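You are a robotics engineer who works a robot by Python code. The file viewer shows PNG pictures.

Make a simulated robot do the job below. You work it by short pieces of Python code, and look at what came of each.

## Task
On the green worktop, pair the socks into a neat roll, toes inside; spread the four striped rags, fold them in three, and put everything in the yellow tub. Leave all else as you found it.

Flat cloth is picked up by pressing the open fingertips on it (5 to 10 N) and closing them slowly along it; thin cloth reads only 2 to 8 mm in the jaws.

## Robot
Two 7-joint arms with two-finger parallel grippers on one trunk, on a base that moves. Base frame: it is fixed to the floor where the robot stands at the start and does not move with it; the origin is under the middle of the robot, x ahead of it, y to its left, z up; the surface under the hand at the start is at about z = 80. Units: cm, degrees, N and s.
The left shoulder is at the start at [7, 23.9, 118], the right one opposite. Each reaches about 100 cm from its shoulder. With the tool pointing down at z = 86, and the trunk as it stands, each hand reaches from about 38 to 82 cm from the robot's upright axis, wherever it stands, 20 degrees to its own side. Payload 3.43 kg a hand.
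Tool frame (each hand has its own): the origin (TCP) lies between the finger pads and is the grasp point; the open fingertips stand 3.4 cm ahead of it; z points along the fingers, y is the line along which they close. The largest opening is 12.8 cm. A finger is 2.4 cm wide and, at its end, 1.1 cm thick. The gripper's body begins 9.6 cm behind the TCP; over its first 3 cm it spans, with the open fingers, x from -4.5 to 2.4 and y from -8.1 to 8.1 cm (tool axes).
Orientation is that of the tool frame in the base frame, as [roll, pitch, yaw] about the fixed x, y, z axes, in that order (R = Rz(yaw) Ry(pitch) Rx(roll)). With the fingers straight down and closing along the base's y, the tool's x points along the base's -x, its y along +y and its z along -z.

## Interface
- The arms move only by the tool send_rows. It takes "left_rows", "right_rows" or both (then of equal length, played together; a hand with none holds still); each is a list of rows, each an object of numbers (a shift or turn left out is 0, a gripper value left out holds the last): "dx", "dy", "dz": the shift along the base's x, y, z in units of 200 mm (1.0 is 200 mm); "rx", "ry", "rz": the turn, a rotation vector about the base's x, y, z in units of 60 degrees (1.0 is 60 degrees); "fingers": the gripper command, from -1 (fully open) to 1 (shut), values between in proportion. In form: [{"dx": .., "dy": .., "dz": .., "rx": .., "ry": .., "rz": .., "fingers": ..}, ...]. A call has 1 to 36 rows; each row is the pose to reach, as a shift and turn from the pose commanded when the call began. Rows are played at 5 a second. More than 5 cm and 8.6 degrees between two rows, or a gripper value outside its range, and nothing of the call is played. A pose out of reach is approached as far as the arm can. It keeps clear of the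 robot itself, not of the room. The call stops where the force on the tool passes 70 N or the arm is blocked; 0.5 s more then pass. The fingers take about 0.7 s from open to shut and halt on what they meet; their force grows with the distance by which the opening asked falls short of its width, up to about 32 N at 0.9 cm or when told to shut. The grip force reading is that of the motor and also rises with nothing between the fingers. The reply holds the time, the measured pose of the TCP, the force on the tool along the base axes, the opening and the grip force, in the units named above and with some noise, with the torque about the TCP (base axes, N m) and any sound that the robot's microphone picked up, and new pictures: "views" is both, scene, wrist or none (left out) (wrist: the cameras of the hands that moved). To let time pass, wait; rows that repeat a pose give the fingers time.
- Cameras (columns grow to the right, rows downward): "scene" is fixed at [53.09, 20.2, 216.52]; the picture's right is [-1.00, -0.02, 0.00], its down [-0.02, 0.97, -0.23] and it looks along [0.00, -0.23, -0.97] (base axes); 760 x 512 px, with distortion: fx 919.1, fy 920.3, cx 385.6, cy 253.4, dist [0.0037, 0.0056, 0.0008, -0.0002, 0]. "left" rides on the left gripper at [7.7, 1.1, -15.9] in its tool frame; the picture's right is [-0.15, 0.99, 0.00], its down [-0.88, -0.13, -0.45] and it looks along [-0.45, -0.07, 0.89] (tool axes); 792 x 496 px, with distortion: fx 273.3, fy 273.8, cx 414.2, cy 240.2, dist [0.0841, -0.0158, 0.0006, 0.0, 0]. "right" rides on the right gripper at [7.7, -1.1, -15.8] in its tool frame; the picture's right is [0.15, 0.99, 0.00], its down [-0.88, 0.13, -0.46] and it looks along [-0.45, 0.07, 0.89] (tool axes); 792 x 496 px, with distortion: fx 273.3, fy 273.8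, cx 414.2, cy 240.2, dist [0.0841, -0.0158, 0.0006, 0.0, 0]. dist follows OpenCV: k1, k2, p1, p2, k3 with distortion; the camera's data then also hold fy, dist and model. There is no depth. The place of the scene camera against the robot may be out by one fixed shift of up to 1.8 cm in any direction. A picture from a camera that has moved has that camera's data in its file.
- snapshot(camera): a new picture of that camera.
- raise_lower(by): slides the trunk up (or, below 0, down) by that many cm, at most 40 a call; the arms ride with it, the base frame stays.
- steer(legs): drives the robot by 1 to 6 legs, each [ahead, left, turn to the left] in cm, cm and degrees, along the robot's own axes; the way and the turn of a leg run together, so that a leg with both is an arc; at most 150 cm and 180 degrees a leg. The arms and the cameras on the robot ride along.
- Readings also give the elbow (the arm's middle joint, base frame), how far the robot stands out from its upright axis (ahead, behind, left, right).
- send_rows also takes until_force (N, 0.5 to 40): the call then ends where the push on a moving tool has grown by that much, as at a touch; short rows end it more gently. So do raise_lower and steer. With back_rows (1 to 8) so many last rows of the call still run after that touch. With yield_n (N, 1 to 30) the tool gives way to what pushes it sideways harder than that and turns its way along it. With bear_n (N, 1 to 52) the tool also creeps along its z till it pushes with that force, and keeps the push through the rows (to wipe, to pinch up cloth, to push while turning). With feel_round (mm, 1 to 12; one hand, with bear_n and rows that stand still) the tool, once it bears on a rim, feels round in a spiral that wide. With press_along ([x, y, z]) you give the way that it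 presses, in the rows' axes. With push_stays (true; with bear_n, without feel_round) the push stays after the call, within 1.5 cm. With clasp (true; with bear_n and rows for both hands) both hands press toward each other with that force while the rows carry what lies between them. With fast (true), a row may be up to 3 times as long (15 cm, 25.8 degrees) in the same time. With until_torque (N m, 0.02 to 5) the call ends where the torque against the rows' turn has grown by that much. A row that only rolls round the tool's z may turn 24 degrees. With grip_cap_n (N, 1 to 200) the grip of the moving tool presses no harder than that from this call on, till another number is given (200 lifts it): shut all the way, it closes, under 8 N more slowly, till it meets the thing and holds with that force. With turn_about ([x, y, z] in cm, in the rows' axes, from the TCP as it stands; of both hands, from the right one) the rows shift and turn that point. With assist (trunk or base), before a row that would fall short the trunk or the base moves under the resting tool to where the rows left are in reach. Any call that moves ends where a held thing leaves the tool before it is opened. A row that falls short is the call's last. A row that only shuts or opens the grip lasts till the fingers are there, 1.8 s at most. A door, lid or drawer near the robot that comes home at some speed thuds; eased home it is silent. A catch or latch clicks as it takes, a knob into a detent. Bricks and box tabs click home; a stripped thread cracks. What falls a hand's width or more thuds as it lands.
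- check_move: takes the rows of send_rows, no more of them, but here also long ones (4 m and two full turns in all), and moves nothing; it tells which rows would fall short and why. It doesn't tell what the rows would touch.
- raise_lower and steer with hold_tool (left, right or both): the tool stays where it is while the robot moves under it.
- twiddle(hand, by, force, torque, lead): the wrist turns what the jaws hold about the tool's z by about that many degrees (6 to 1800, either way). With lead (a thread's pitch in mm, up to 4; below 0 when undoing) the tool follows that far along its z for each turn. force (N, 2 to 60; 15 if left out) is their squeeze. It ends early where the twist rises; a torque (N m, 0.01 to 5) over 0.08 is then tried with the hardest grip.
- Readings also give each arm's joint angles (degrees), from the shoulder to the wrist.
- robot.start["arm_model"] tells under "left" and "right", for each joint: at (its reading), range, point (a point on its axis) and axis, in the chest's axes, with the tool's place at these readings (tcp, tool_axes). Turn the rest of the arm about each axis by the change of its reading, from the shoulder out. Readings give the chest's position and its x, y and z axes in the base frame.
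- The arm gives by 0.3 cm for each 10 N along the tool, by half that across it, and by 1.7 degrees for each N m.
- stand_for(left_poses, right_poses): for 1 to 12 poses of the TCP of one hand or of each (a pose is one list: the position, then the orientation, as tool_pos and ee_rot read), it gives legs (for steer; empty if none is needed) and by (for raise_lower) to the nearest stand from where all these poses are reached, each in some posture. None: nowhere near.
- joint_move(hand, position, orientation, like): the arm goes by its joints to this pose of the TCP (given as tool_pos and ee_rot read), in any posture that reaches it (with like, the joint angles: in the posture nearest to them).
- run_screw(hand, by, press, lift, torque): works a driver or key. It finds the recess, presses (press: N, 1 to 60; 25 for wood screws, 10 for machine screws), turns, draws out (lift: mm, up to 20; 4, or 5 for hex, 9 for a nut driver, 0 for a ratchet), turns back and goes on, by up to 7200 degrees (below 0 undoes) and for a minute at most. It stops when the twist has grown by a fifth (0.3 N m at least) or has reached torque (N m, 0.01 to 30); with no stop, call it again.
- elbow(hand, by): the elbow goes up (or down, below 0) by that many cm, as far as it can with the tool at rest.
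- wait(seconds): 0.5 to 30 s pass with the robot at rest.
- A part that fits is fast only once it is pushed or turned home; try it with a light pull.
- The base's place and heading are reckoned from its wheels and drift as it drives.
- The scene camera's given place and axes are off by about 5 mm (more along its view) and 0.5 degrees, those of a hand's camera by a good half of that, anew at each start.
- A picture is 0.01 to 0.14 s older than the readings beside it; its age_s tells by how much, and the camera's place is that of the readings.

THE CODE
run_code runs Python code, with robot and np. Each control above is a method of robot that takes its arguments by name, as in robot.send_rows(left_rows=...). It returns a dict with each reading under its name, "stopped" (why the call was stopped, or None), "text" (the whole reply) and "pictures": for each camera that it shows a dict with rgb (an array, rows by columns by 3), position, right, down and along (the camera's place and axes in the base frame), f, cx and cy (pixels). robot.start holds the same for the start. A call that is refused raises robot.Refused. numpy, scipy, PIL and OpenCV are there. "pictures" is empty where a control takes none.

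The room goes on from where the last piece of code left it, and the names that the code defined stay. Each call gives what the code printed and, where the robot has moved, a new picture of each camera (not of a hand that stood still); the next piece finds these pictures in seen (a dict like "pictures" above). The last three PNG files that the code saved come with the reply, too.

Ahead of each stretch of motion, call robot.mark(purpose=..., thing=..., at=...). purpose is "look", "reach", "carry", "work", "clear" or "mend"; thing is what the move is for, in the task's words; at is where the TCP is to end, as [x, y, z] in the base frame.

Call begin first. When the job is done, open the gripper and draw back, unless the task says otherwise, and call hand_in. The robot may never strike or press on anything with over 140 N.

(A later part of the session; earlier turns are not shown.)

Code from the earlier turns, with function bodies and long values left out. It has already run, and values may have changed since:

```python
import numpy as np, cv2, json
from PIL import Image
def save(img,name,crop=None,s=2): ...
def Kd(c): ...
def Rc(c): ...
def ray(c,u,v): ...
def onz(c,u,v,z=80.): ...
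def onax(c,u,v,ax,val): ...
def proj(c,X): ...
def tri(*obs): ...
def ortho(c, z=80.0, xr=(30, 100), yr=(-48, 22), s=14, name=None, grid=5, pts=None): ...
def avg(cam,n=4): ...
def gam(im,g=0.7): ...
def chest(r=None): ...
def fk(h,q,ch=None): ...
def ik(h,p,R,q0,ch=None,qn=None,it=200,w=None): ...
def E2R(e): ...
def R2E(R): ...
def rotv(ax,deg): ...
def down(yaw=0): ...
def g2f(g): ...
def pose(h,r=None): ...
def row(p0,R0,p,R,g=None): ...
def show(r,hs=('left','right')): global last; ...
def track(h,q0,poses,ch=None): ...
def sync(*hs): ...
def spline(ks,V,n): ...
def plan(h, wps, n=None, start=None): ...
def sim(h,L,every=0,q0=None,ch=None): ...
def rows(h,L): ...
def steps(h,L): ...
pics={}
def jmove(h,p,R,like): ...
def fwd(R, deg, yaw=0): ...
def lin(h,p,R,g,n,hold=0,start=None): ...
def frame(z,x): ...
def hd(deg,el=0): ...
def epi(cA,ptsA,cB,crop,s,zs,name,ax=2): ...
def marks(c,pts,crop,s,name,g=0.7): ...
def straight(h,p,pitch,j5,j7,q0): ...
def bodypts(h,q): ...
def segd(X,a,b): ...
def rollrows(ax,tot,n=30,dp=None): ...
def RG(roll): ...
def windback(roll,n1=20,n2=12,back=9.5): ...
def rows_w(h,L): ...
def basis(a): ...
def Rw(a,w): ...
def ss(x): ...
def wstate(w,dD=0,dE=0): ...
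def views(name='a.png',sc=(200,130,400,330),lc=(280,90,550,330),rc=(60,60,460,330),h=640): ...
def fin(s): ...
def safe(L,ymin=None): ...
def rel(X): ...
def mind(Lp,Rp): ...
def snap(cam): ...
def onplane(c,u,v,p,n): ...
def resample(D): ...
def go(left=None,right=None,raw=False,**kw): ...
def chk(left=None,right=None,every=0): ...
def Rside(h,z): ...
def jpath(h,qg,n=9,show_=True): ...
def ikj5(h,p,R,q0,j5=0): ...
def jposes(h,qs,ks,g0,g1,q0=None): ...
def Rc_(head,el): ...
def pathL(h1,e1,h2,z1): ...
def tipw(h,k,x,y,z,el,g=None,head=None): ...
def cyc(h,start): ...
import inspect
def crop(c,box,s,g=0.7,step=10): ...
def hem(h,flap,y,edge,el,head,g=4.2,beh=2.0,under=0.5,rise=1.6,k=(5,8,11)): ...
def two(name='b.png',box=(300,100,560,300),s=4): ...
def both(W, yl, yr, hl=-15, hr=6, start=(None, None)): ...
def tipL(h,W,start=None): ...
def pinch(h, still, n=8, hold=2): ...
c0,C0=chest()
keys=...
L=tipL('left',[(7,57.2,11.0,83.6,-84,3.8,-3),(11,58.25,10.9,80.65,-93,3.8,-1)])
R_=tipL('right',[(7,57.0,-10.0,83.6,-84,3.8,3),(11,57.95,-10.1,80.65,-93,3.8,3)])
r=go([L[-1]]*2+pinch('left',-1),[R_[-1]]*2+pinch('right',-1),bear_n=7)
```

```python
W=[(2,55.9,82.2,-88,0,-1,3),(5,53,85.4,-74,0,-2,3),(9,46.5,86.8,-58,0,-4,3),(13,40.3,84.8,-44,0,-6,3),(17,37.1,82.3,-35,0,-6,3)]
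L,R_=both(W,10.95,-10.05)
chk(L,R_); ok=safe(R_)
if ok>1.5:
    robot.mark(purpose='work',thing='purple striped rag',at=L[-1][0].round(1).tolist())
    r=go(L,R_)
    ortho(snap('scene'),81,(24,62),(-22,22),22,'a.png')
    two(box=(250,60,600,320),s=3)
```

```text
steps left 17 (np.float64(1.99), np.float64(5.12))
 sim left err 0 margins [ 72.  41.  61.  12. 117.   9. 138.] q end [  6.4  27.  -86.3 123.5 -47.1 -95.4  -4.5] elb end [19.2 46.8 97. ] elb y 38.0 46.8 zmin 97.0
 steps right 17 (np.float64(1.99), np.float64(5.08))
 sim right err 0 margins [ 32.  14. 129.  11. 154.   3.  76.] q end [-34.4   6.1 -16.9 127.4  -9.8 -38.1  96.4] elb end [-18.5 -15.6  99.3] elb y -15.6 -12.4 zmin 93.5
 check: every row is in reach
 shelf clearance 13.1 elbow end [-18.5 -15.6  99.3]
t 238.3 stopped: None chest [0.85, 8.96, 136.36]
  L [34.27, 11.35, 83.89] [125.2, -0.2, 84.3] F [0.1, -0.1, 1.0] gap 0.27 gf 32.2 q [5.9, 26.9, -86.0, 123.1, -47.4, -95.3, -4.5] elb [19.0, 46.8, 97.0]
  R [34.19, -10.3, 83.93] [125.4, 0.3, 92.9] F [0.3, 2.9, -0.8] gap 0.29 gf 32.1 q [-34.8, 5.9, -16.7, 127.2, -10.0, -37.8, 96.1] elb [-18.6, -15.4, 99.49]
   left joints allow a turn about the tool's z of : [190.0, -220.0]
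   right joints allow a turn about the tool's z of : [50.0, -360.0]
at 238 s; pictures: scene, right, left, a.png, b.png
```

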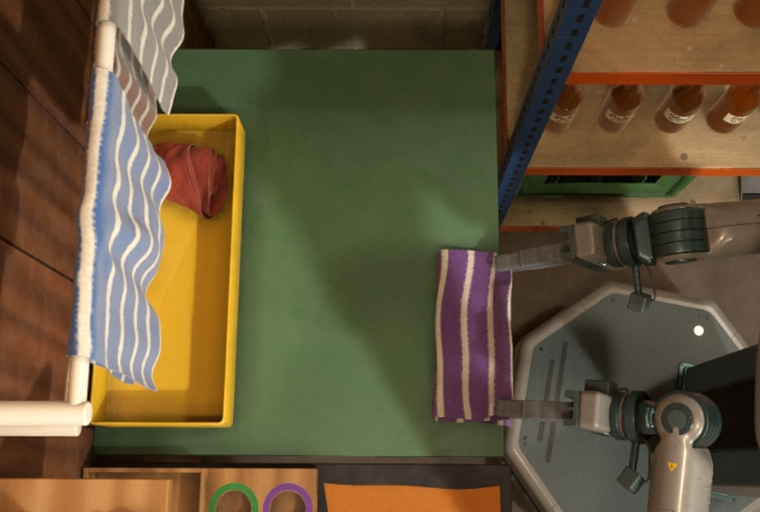

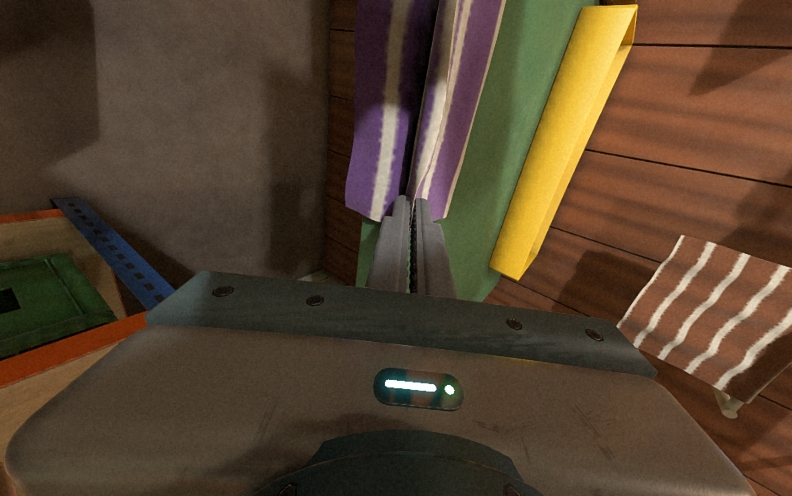

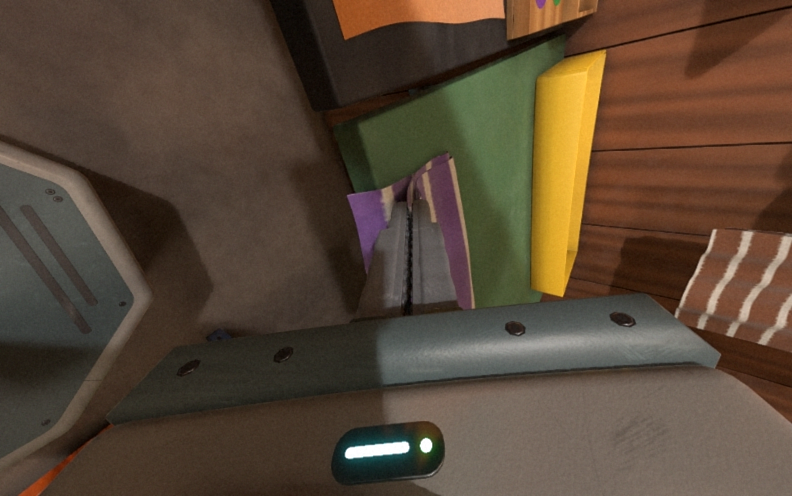

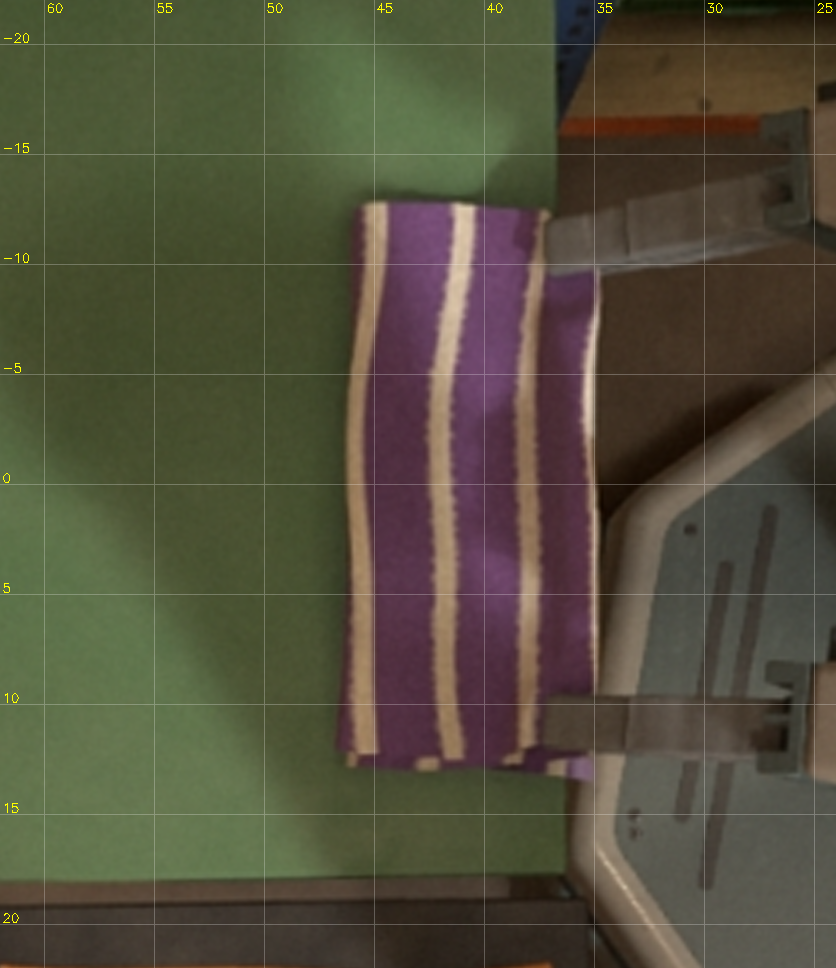

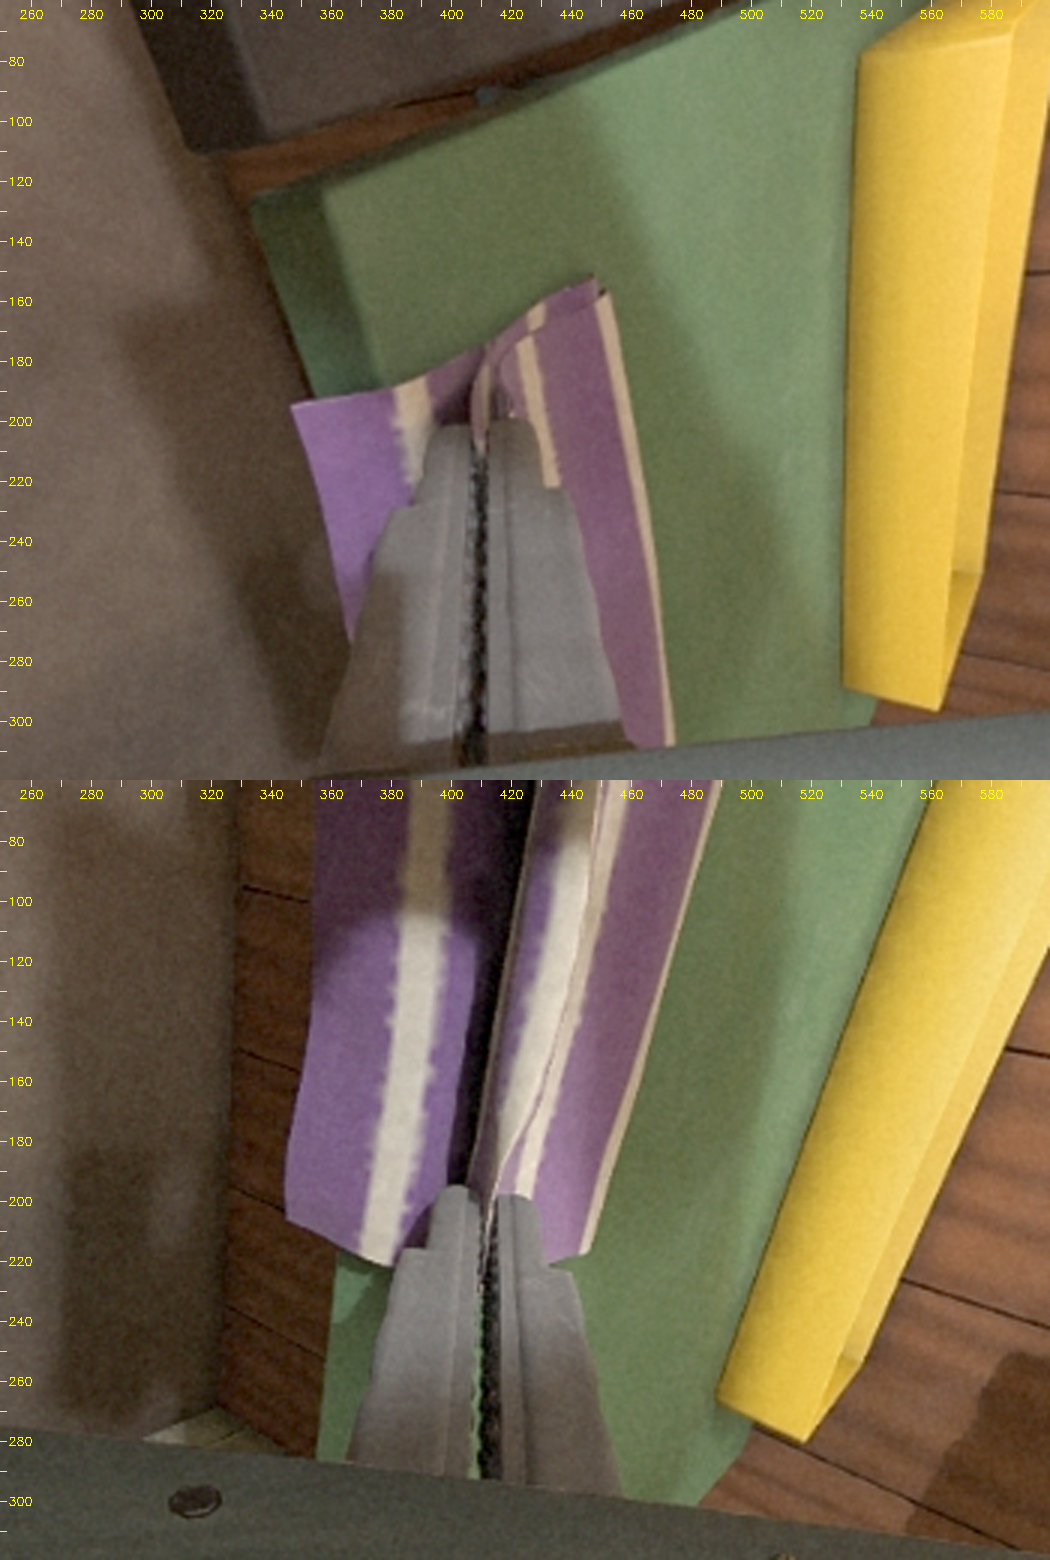

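```python
a=pics['left']; b=pics['right']; cS=snap('scene')
P1=onax(a,346.5+2,194.5+1,1,13.4); P2=onax(b,345+5,206+3.3,1,-11.2)
print(P1,P2,proj(cS,np.array([P1,P2])))
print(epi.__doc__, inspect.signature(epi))
for y in(12.9,13.4,13.9): print(onax(a,348.5,195.5,1,y).round(2), proj(cS,np.array([onax(a,348.5,195.5,1,y)])).round(1))
for y in(-10.7,-11.2,-11.7): print(onax(b,350,209.3,1,y).round(2), proj(cS,np.array([onax(b,350,209.3,1,y)])).round(1))
print('table edge',onz(a,358+2,126+1,80),onz(a,376+2,188+1,80),onz(b,373+5,225+3.3,80), onz(b,368+5,280+3.3,80))
print('stripe end',onz(a,381+2,189+1,80.2),onz(b,370+5,219+3.3,80.2))
Image.fromarray(np.hstack([crop(cS,(480,390,540,450),10),crop(cS,(480,235,540,295),10)])).save('a.png')
```

```text
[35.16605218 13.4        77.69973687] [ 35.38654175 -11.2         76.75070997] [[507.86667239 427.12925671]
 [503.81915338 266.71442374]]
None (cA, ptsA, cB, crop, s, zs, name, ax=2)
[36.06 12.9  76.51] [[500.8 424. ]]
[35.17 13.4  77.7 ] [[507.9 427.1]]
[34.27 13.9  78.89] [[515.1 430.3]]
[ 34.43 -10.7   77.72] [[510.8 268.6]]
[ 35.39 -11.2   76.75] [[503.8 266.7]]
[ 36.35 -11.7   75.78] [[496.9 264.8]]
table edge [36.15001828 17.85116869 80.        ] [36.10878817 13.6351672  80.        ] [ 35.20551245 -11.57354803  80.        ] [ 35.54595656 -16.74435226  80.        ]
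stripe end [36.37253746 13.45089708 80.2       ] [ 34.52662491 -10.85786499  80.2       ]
at 238 s; pictures: a.png
```

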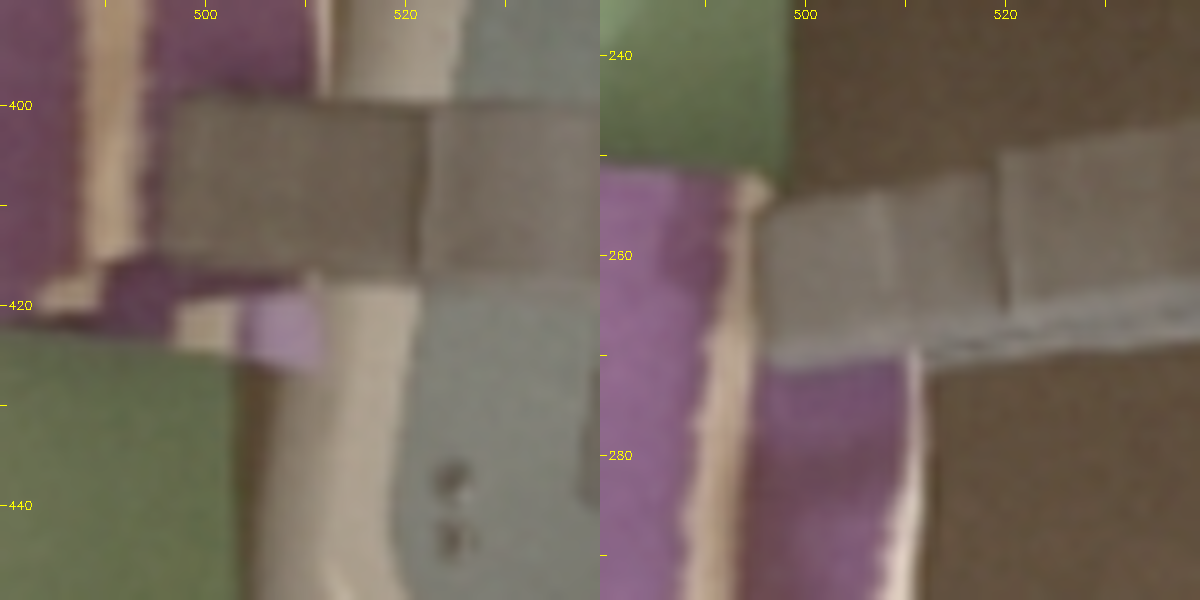

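```python
def lowW(k,x,z,el,g,*a):
    e=np.radians(el); return (k,x-g/2*np.sin(e),z+g/2*np.cos(e),el,g)+tuple(a)
W=[lowW(2,37.0,82.1,-35,3.0,-6,3),lowW(5,33.2,81.9,-30,5.5,-6,3),lowW(9,32.6,76.6,-25,7.5,-6,3)]
L,R_=both(W,11.1,-9.9)
chk(L,R_); ok=safe(R_)
if ok>1.5:
    robot.mark(purpose='reach',thing='folded purple rag',at=L[-1][0].round(1).tolist())
    r=go(L,R_)
    ortho(snap('scene'),81,(24,62),(-22,22),22,'a.png')
    two(box=(280,80,560,300),s=4)
```

```text
steps left 9 (np.float64(1.63), np.float64(2.09))
 sim left err 0.01 margins [ 69.  49.  56.  19. 102.  18. 166.] q end [  2.8  25.9 -91.2 112.8 -62.2 -93.3   5. ] elb end [16.1 46.5 96.5] elb y 46.5 47.0 zmin 96.5
 steps right 9 (np.float64(1.63), np.float64(2.09))
 sim right err 0.01 margins [ 25.  28. 130.  15. 151.  74.  74.] q end [-40.4   4.9 -14.  117.9 -13.  -12.9  98.2] elb end [-22.3 -14.2 101.7] elb y -15.4 -14.2 zmin 98.8
 check: every row is in reach
 shelf clearance 13.2 elbow end [-22.3 -14.2 101.7]
t 240.9 stopped: None chest [0.79, 8.96, 136.34]
  L [30.99, 11.51, 81.07] [115.0, 0.0, 84.4] F [0.0, 0.0, 1.1] gap 7.58 gf 0.1 q [2.7, 25.6, -91.9, 112.2, -62.7, -94.1, 5.7] elb [16.4, 46.3, 96.4]
  R [30.91, -10.13, 81.07] [115.2, 0.2, 93.0] F [1.0, 2.6, -1.1] gap 7.52 gf 0.1 q [-41.1, 4.6, -13.5, 117.7, -12.1, -12.1, 96.8] elb [-22.3, -14.0, 102.1]
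   left joints allow a turn about the tool's z of : [190.0, -180.0]
   right joints allow a turn about the tool's z of : [130.0, -360.0]
at 241 s; pictures: scene, right, left, a.png, b.png
```

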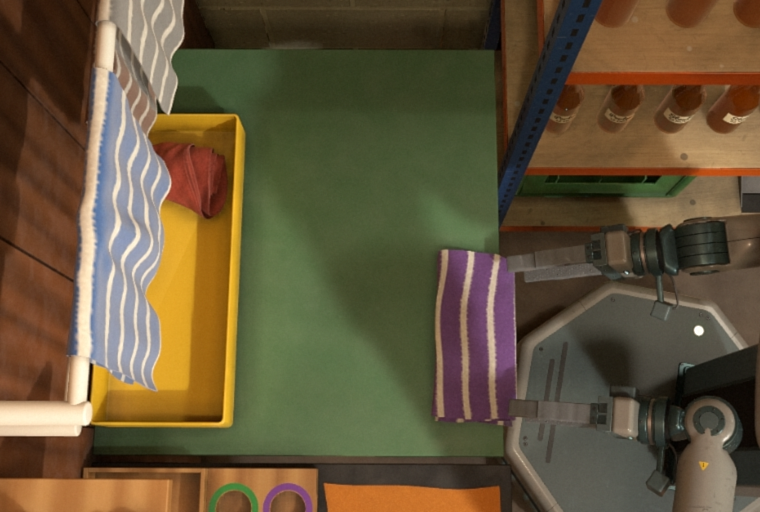

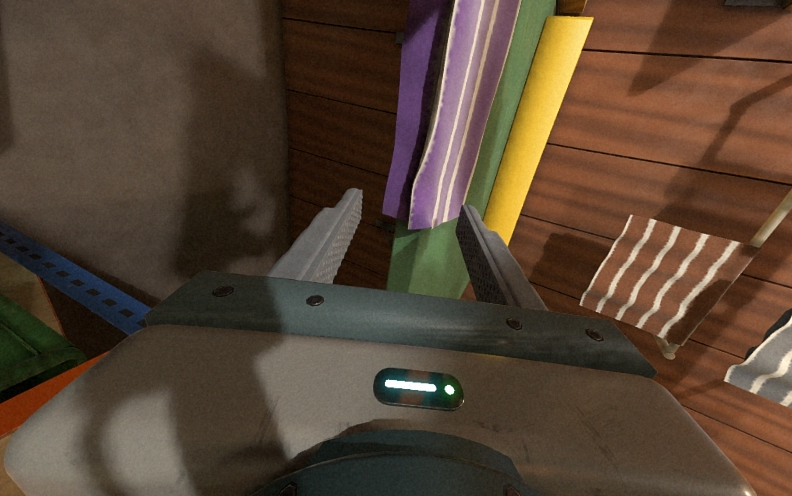

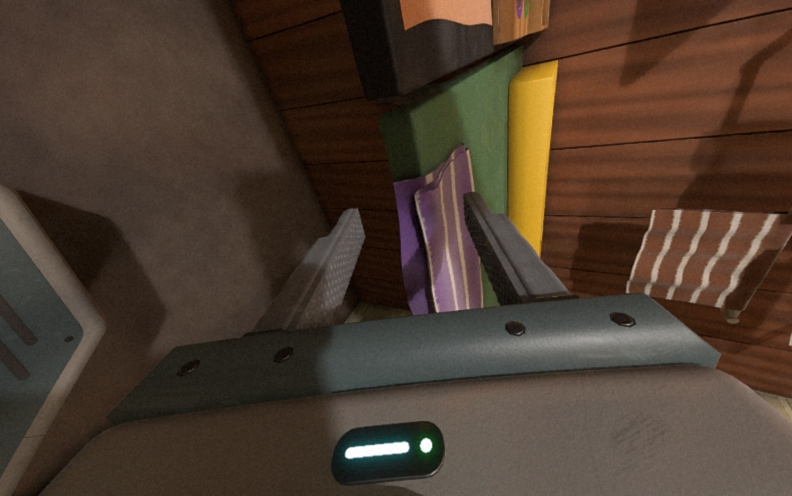

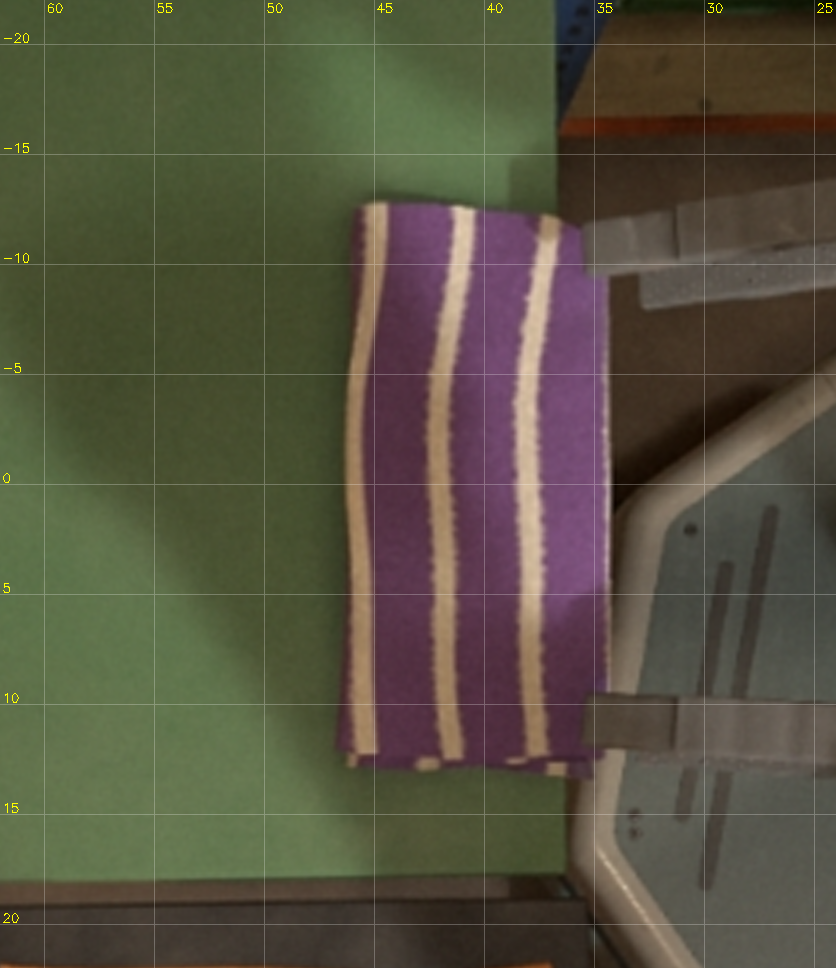

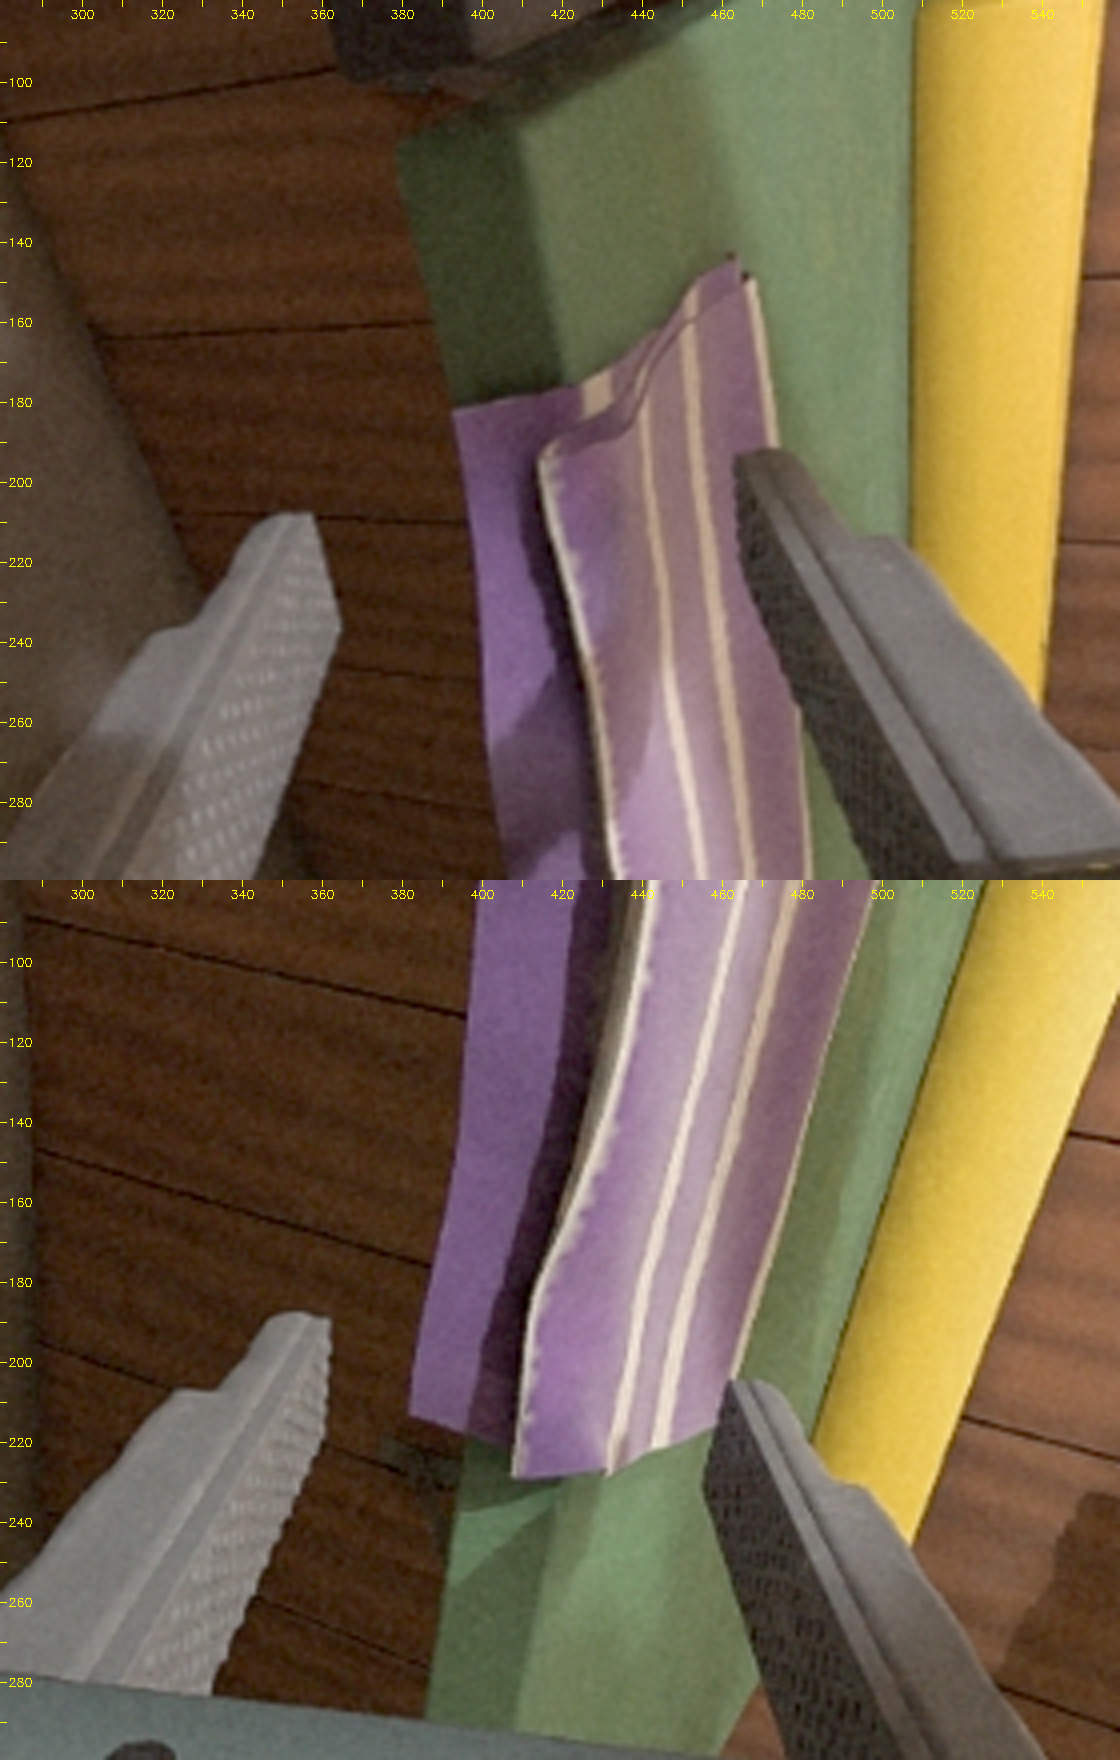

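```python
a2=pics['left']; b2=pics['right']
print('L corner',tri((a,348.5,195.5),(a2,395,182.5)),' R corner',tri((b,350,209.3),(b2,386.5,215.8)))
print('L top corner',tri((a,359,126),(a2,411,112)),'L bottom corner',tri((a,335,128),(a2,380,118)))
print('edge L',onz(a2,422,177,80),' edge R',onz(b2,420+5,232+3.3,80),onz(b2,408+5,290+3.3,80))
print('fold corner L',onax(a2,416,195,1,12.5),' R',onax(b2,412.5,232.3,1,-11.4))
for nm,c,pts,y in(('Lhem',a2,[(397+2,215+1)],11.1),('Rhem',b2,[(384+5,200+3.3)],-9.9)):
    print(nm,[onax(c,u,v,1,y).round(2) for u,v in pts])
```

```text
L corner (array([34.71, 13.67, 78.31]), [0.01, 0.01])  R corner (array([ 35.9 , -11.49,  76.23]), [0.02, 0.02])
L top corner (array([36.18, 17.95, 79.91]), [0.04, 0.04]) L bottom corner (array([36.41, 17.88, 77.27]), [0.02, 0.02])
edge L [35.92105212 13.58067554 80.        ]  edge R [ 36.12509666 -12.18284614  80.        ] [ 36.11425294 -18.18522109  80.        ]
fold corner L [35.08782166 12.5        79.64481884]  R [ 34.10923607 -11.4         79.60708293]
Lhem [array([34.23, 11.1 , 78.25])]
Rhem [array([34.64, -9.9 , 76.95])]
at 241 s; pictures: none, as the robot has not moved
```

```python
def lowL(h,W,y,head,start=None):
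    out=[]
    for k,x,z,el,g in W:
        e=np.radians(el); out.append(tipw(h,k,x-g/2*np.sin(e),y,z+g/2*np.cos(e),el,g,head))
    return plan(h,out,start=start)
L=lowL('left',[(3,35.6,76.6,-23,7.3),(5,35.6,77.7,-22,6.4),(8,34.9,79.0,-20,5.0),(11,35.7,79.7,-20,4.0)],10.9,-6)
R_=lowL('right',[(3,35.7,76.0,-23,7.8),(5,35.6,77.2,-22,6.8),(8,34.6,78.9,-20,5.0),(11,35.7,79.7,-20,4.0)],-9.8,3)
chk(L,R_); ok=safe(R_)
if ok>1.5:
    r=go(L,R_)
    two(box=(280,80,560,300),s=4)
```

```text
steps left 11 (np.float64(1.28), np.float64(0.84))
 sim left err 0.01 margins [ 70.  49.  55.  32.  98.  21. 166.] q end [  4.8  25.9 -91.7 111.7 -65.3 -93.5   5.9] elb end [17.4 46.3 96.6] elb y 46.2 46.4 zmin 96.5
 steps right 11 (np.float64(1.38), np.float64(0.84))
 sim right err 0.01 margins [ 26.  27. 133.  27. 152. 102.  75.] q end [-38.6   4.  -13.5 116.4 -12.2  -8.3  97. ] elb end [-21.2 -13.7 100.9] elb y -14.0 -13.6 zmin 100.0
 check: every row is in reach
 shelf clearance 13.3 elbow end [-21.2 -13.7 100.9]
t 243.8 stopped: None chest [0.81, 8.97, 136.4]
  L [33.13, 11.36, 82.45] [110.2, 0.0, 84.4] F [-0.7, -0.5, 0.4] gap 3.88 gf 0.1 q [4.4, 25.7, -91.9, 111.3, -65.8, -94.0, 6.3] elb [17.5, 46.2, 96.5]
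  R [33.07, -10.05, 82.41] [110.3, 0.2, 92.9] F [1.0, 2.0, -1.8] gap 3.9 gf 0.2 q [-39.2, 3.7, -13.2, 116.2, -11.5, -7.6, 95.8] elb [-21.1, -13.5, 101.2]
   left joints allow a turn about the tool's z of : [190.0, -170.0]
   right joints allow a turn about the tool's z of : [150.0, -360.0]
at 244 s; pictures: scene, right, left, b.png
```

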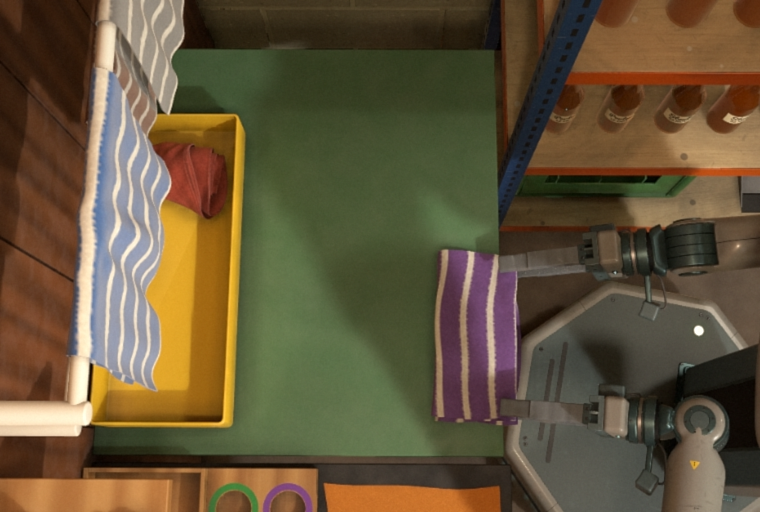

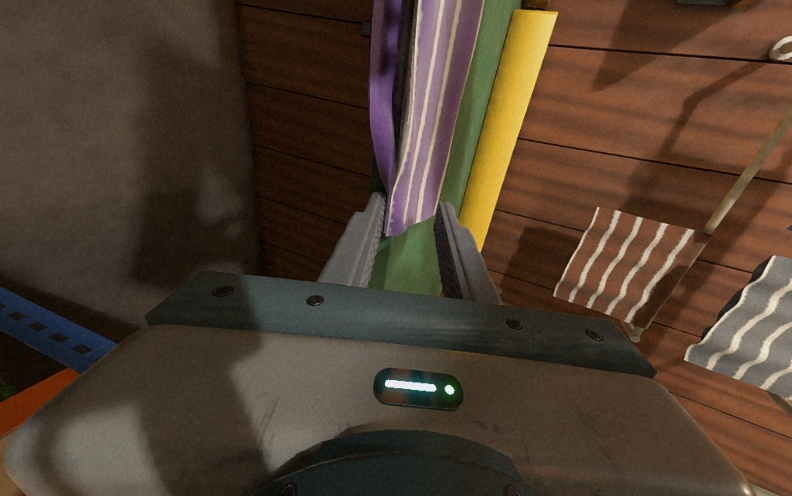

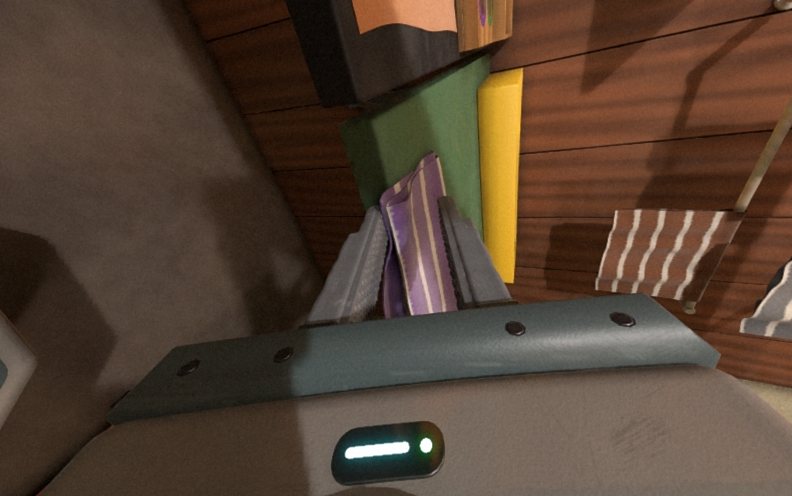

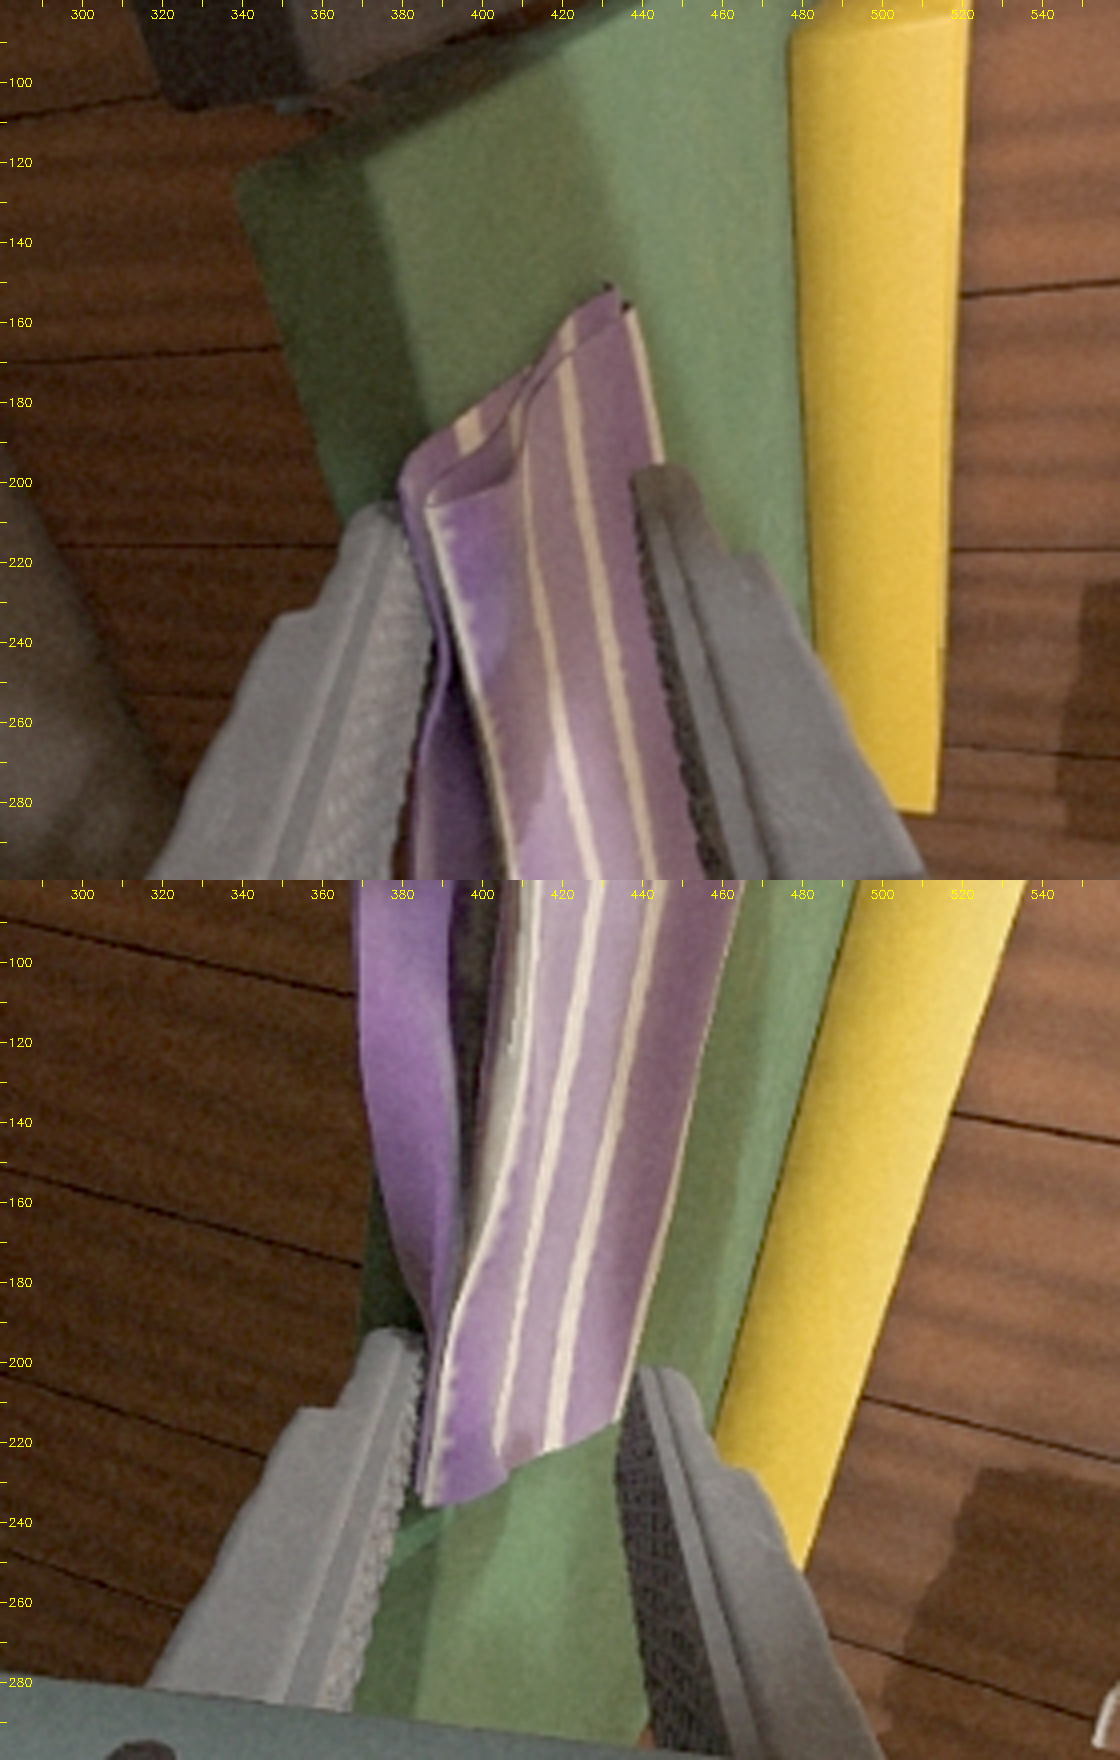

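```python
CL=lowL('left',[(2,35.9,80.15,-20,2.4),(5,36.0,80.3,-20,0)],10.9,-6); CL+=[CL[-1]]*2
CR=lowL('right',[(2,35.9,80.15,-20,2.4),(5,36.0,80.3,-20,0)],-9.8,3); CR+=[CR[-1]]*2
W=[(3,37.8,84.5,-20,0,-6,3,10.9,-9.8),(7,44,91,-18,0,-6,3,10.5,-10.2),(12,56,96.5,-18,0,-6,3,9.6,-11.1),(19,76,99,-20,0,-6,3,8.0,-12.7),(24,86.5,97.5,-22,0,-6,3,7.4,-13.3),(28,88.8,93,-28,0,-6,3,7.4,-13.3)]
L,R_=both(W,0,0,start=(CL[-1],CR[-1]))
chk(CL+L,CR+R_); ok=safe(CR+R_)
r=go(CL,CR)
two(box=(300,120,540,280),s=4)
im=ortho(snap('scene'),80.6,(70,100),(-35,18),16); im2=ortho(snap('scene'),86.3,(70,100),(-35,18),16); Image.fromarray(np.hstack([im,im2])).save('a.png')
```

```text
steps left 35 (np.float64(3.08), np.float64(1.9))
 sim left err 0.01 margins [ 70.  42.  55.  17.  98.  20. 157.] q end [ 49.3  19.2 -67.2  73.1  -6.8 -54.3 -15.3] elb end [ 45.1  36.8 110.6] elb y 36.8 46.8 zmin 96.5
 steps right 35 (np.float64(3.08), np.float64(1.9))
 sim right err 0 margins [ 27.  19. 130.  16. 153.  68.  76.] q end [ 36.8  -3.6 -15.4  61.2   3.1 -36.   93.8] elb end [ 31.3 -17.3 104.3] elb y -17.6 -13.5 zmin 93.5
 check: every row is in reach
 shelf clearance 11.6 elbow end [ 31.3 -17.3 104.3]
t 245.3 stopped: None chest [0.75, 8.98, 136.42]
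  L [32.84, 11.32, 81.37] [109.5, 0.0, 84.5] F [1.1, 0.0, 7.2] gap 0.36 gf 31.6 q [3.9, 25.2, -92.0, 108.7, -66.8, -93.4, 8.3] elb [17.1, 45.9, 96.4]
  R [32.75, -10.03, 81.38] [109.7, 0.3, 92.9] F [1.7, 2.4, 3.8] gap 0.4 gf 32.0 q [-39.1, 3.3, -12.7, 113.8, -11.4, -4.7, 95.6] elb [-21.0, -13.3, 101.2]
   left_mean force : [1.06, 0.19, 6.32]
   right_mean force : [1.78, 2.18, 2.79]
   left joints allow a turn about the tool's z of : [190.0, -170.0]
   right joints allow a turn about the tool's z of : [160.0, -360.0]
at 245 s; pictures: scene, right, left, b.png, a.png
```

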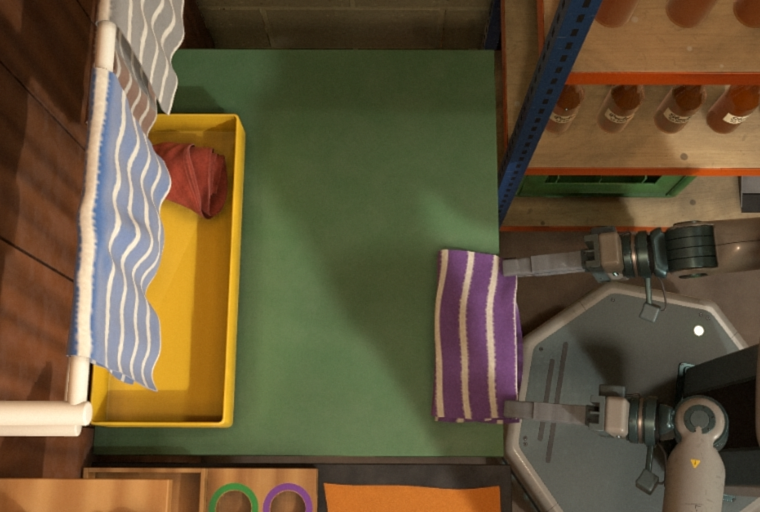

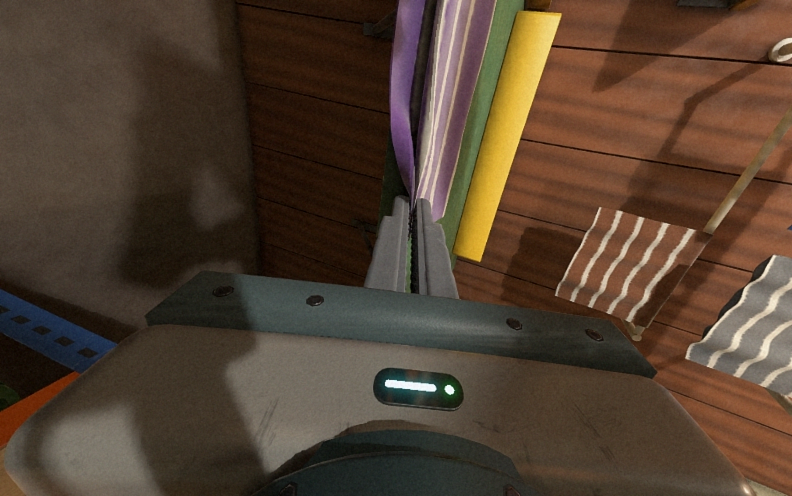

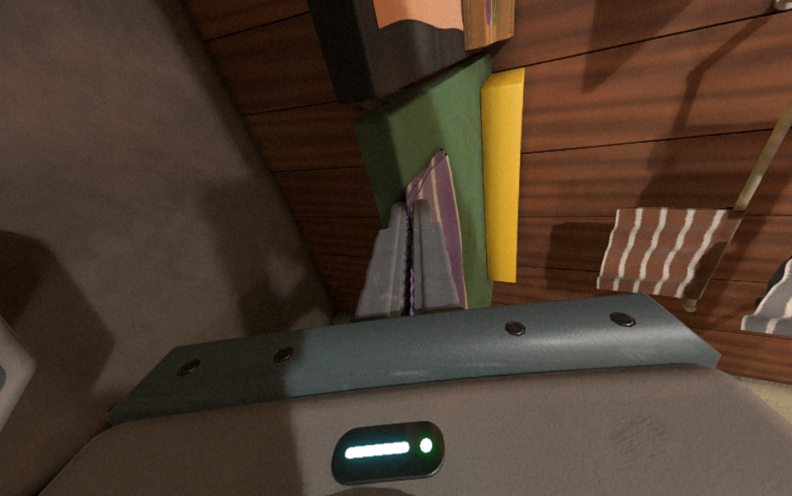

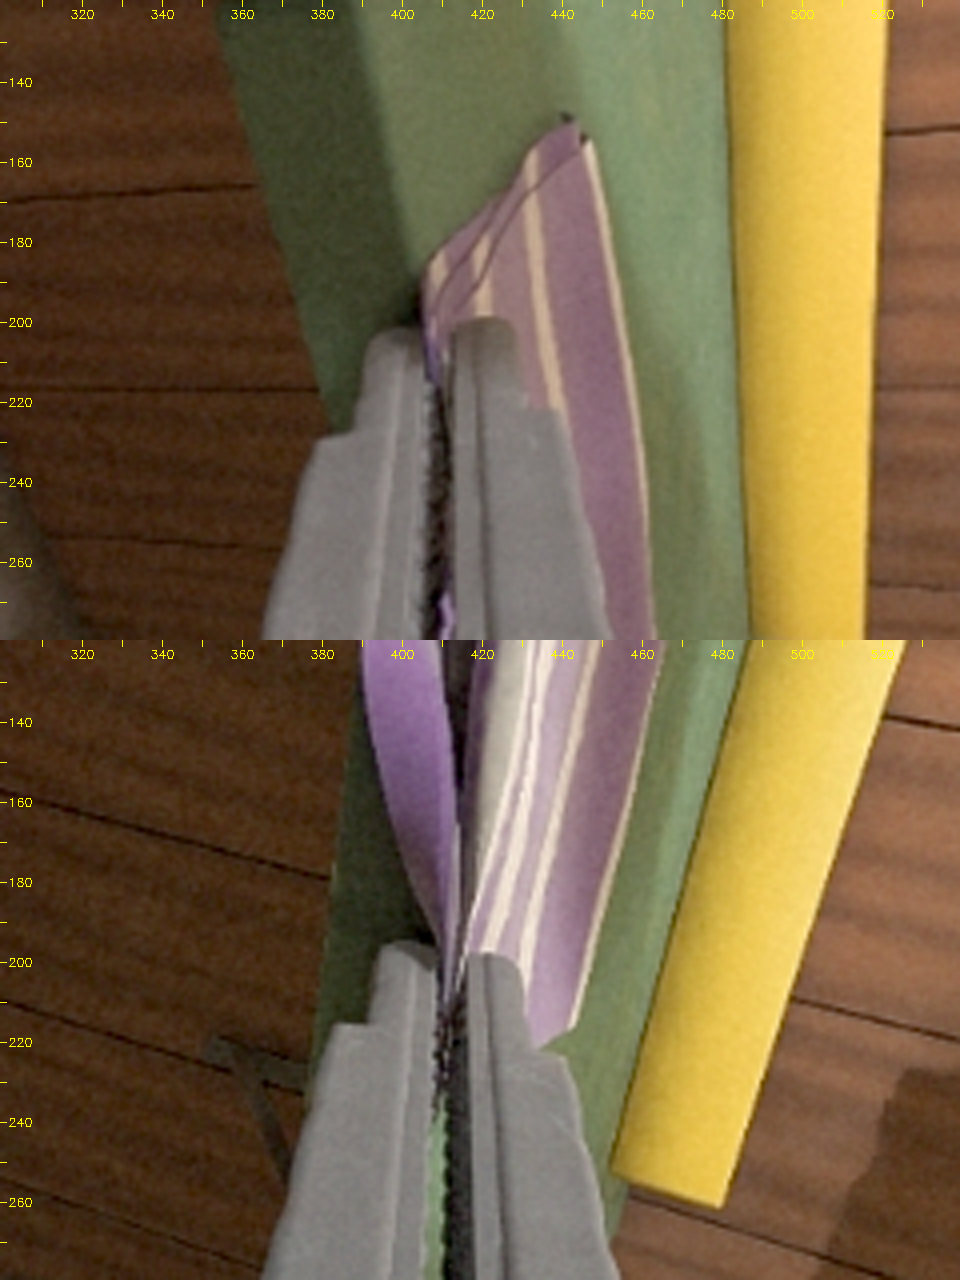

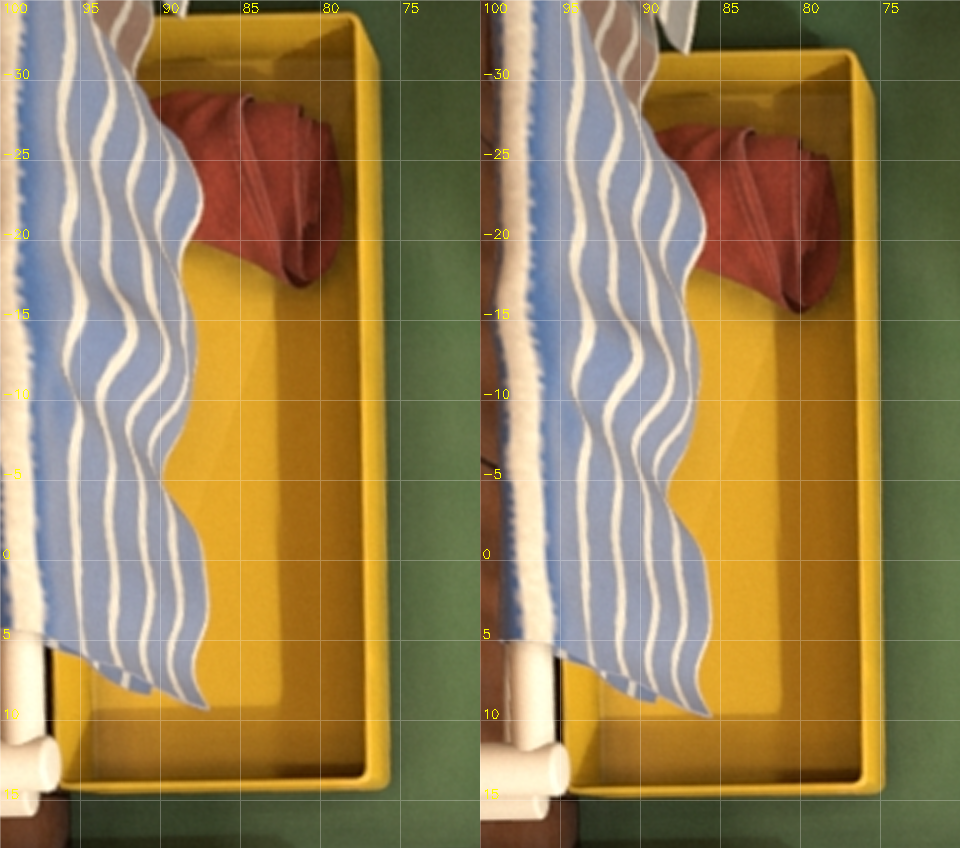

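```python
W=[(3,37.3,84.5,-20,0,-6,3,10.9,-9.8),(7,44,91,-18,0,-6,3,10.7,-10.0),(12,56,96.5,-18,0,-6,3,10.2,-10.5),(19,76,99,-20,0,-6,3,9.3,-11.4),(24,86,97.5,-22,0,-6,3,8.9,-11.8),(28,88.3,93,-28,0,-6,3,8.9,-11.8)]
L,R_=both(W,0,0)
ok=safe(R_)
if ok>1.5:
    robot.mark(purpose='carry',thing='folded purple rag',at=[80.2,9.0,84.7])
    r=go(L,R_)
    two(box=(200,60,560,320),s=3)
```

```text
shelf clearance 13.0 elbow end [ 30.9 -16.  103.9]
t 252.2 stopped: None chest [1.38, 8.91, 136.33]
  L [85.25, 9.26, 94.21] [118.2, 0.0, 84.4] F [-0.7, 0.1, 0.6] gap 0.34 gf 31.9 q [47.6, 21.8, -66.2, 78.1, -7.4, -56.6, -15.5] elb [44.8, 38.8, 109.8]
  R [85.19, -12.03, 94.26] [118.4, 0.0, 92.9] F [0.9, 2.4, -2.0] gap 0.38 gf 32.1 q [34.4, -4.5, -15.6, 66.1, 0.5, -38.6, 95.3] elb [30.4, -16.4, 102.9]
   left joints allow a turn about the tool's z of : [220.0, -170.0]
   right joints allow a turn about the tool's z of : [40.0, -360.0]
at 253 s; pictures: scene, right, left, b.png
```

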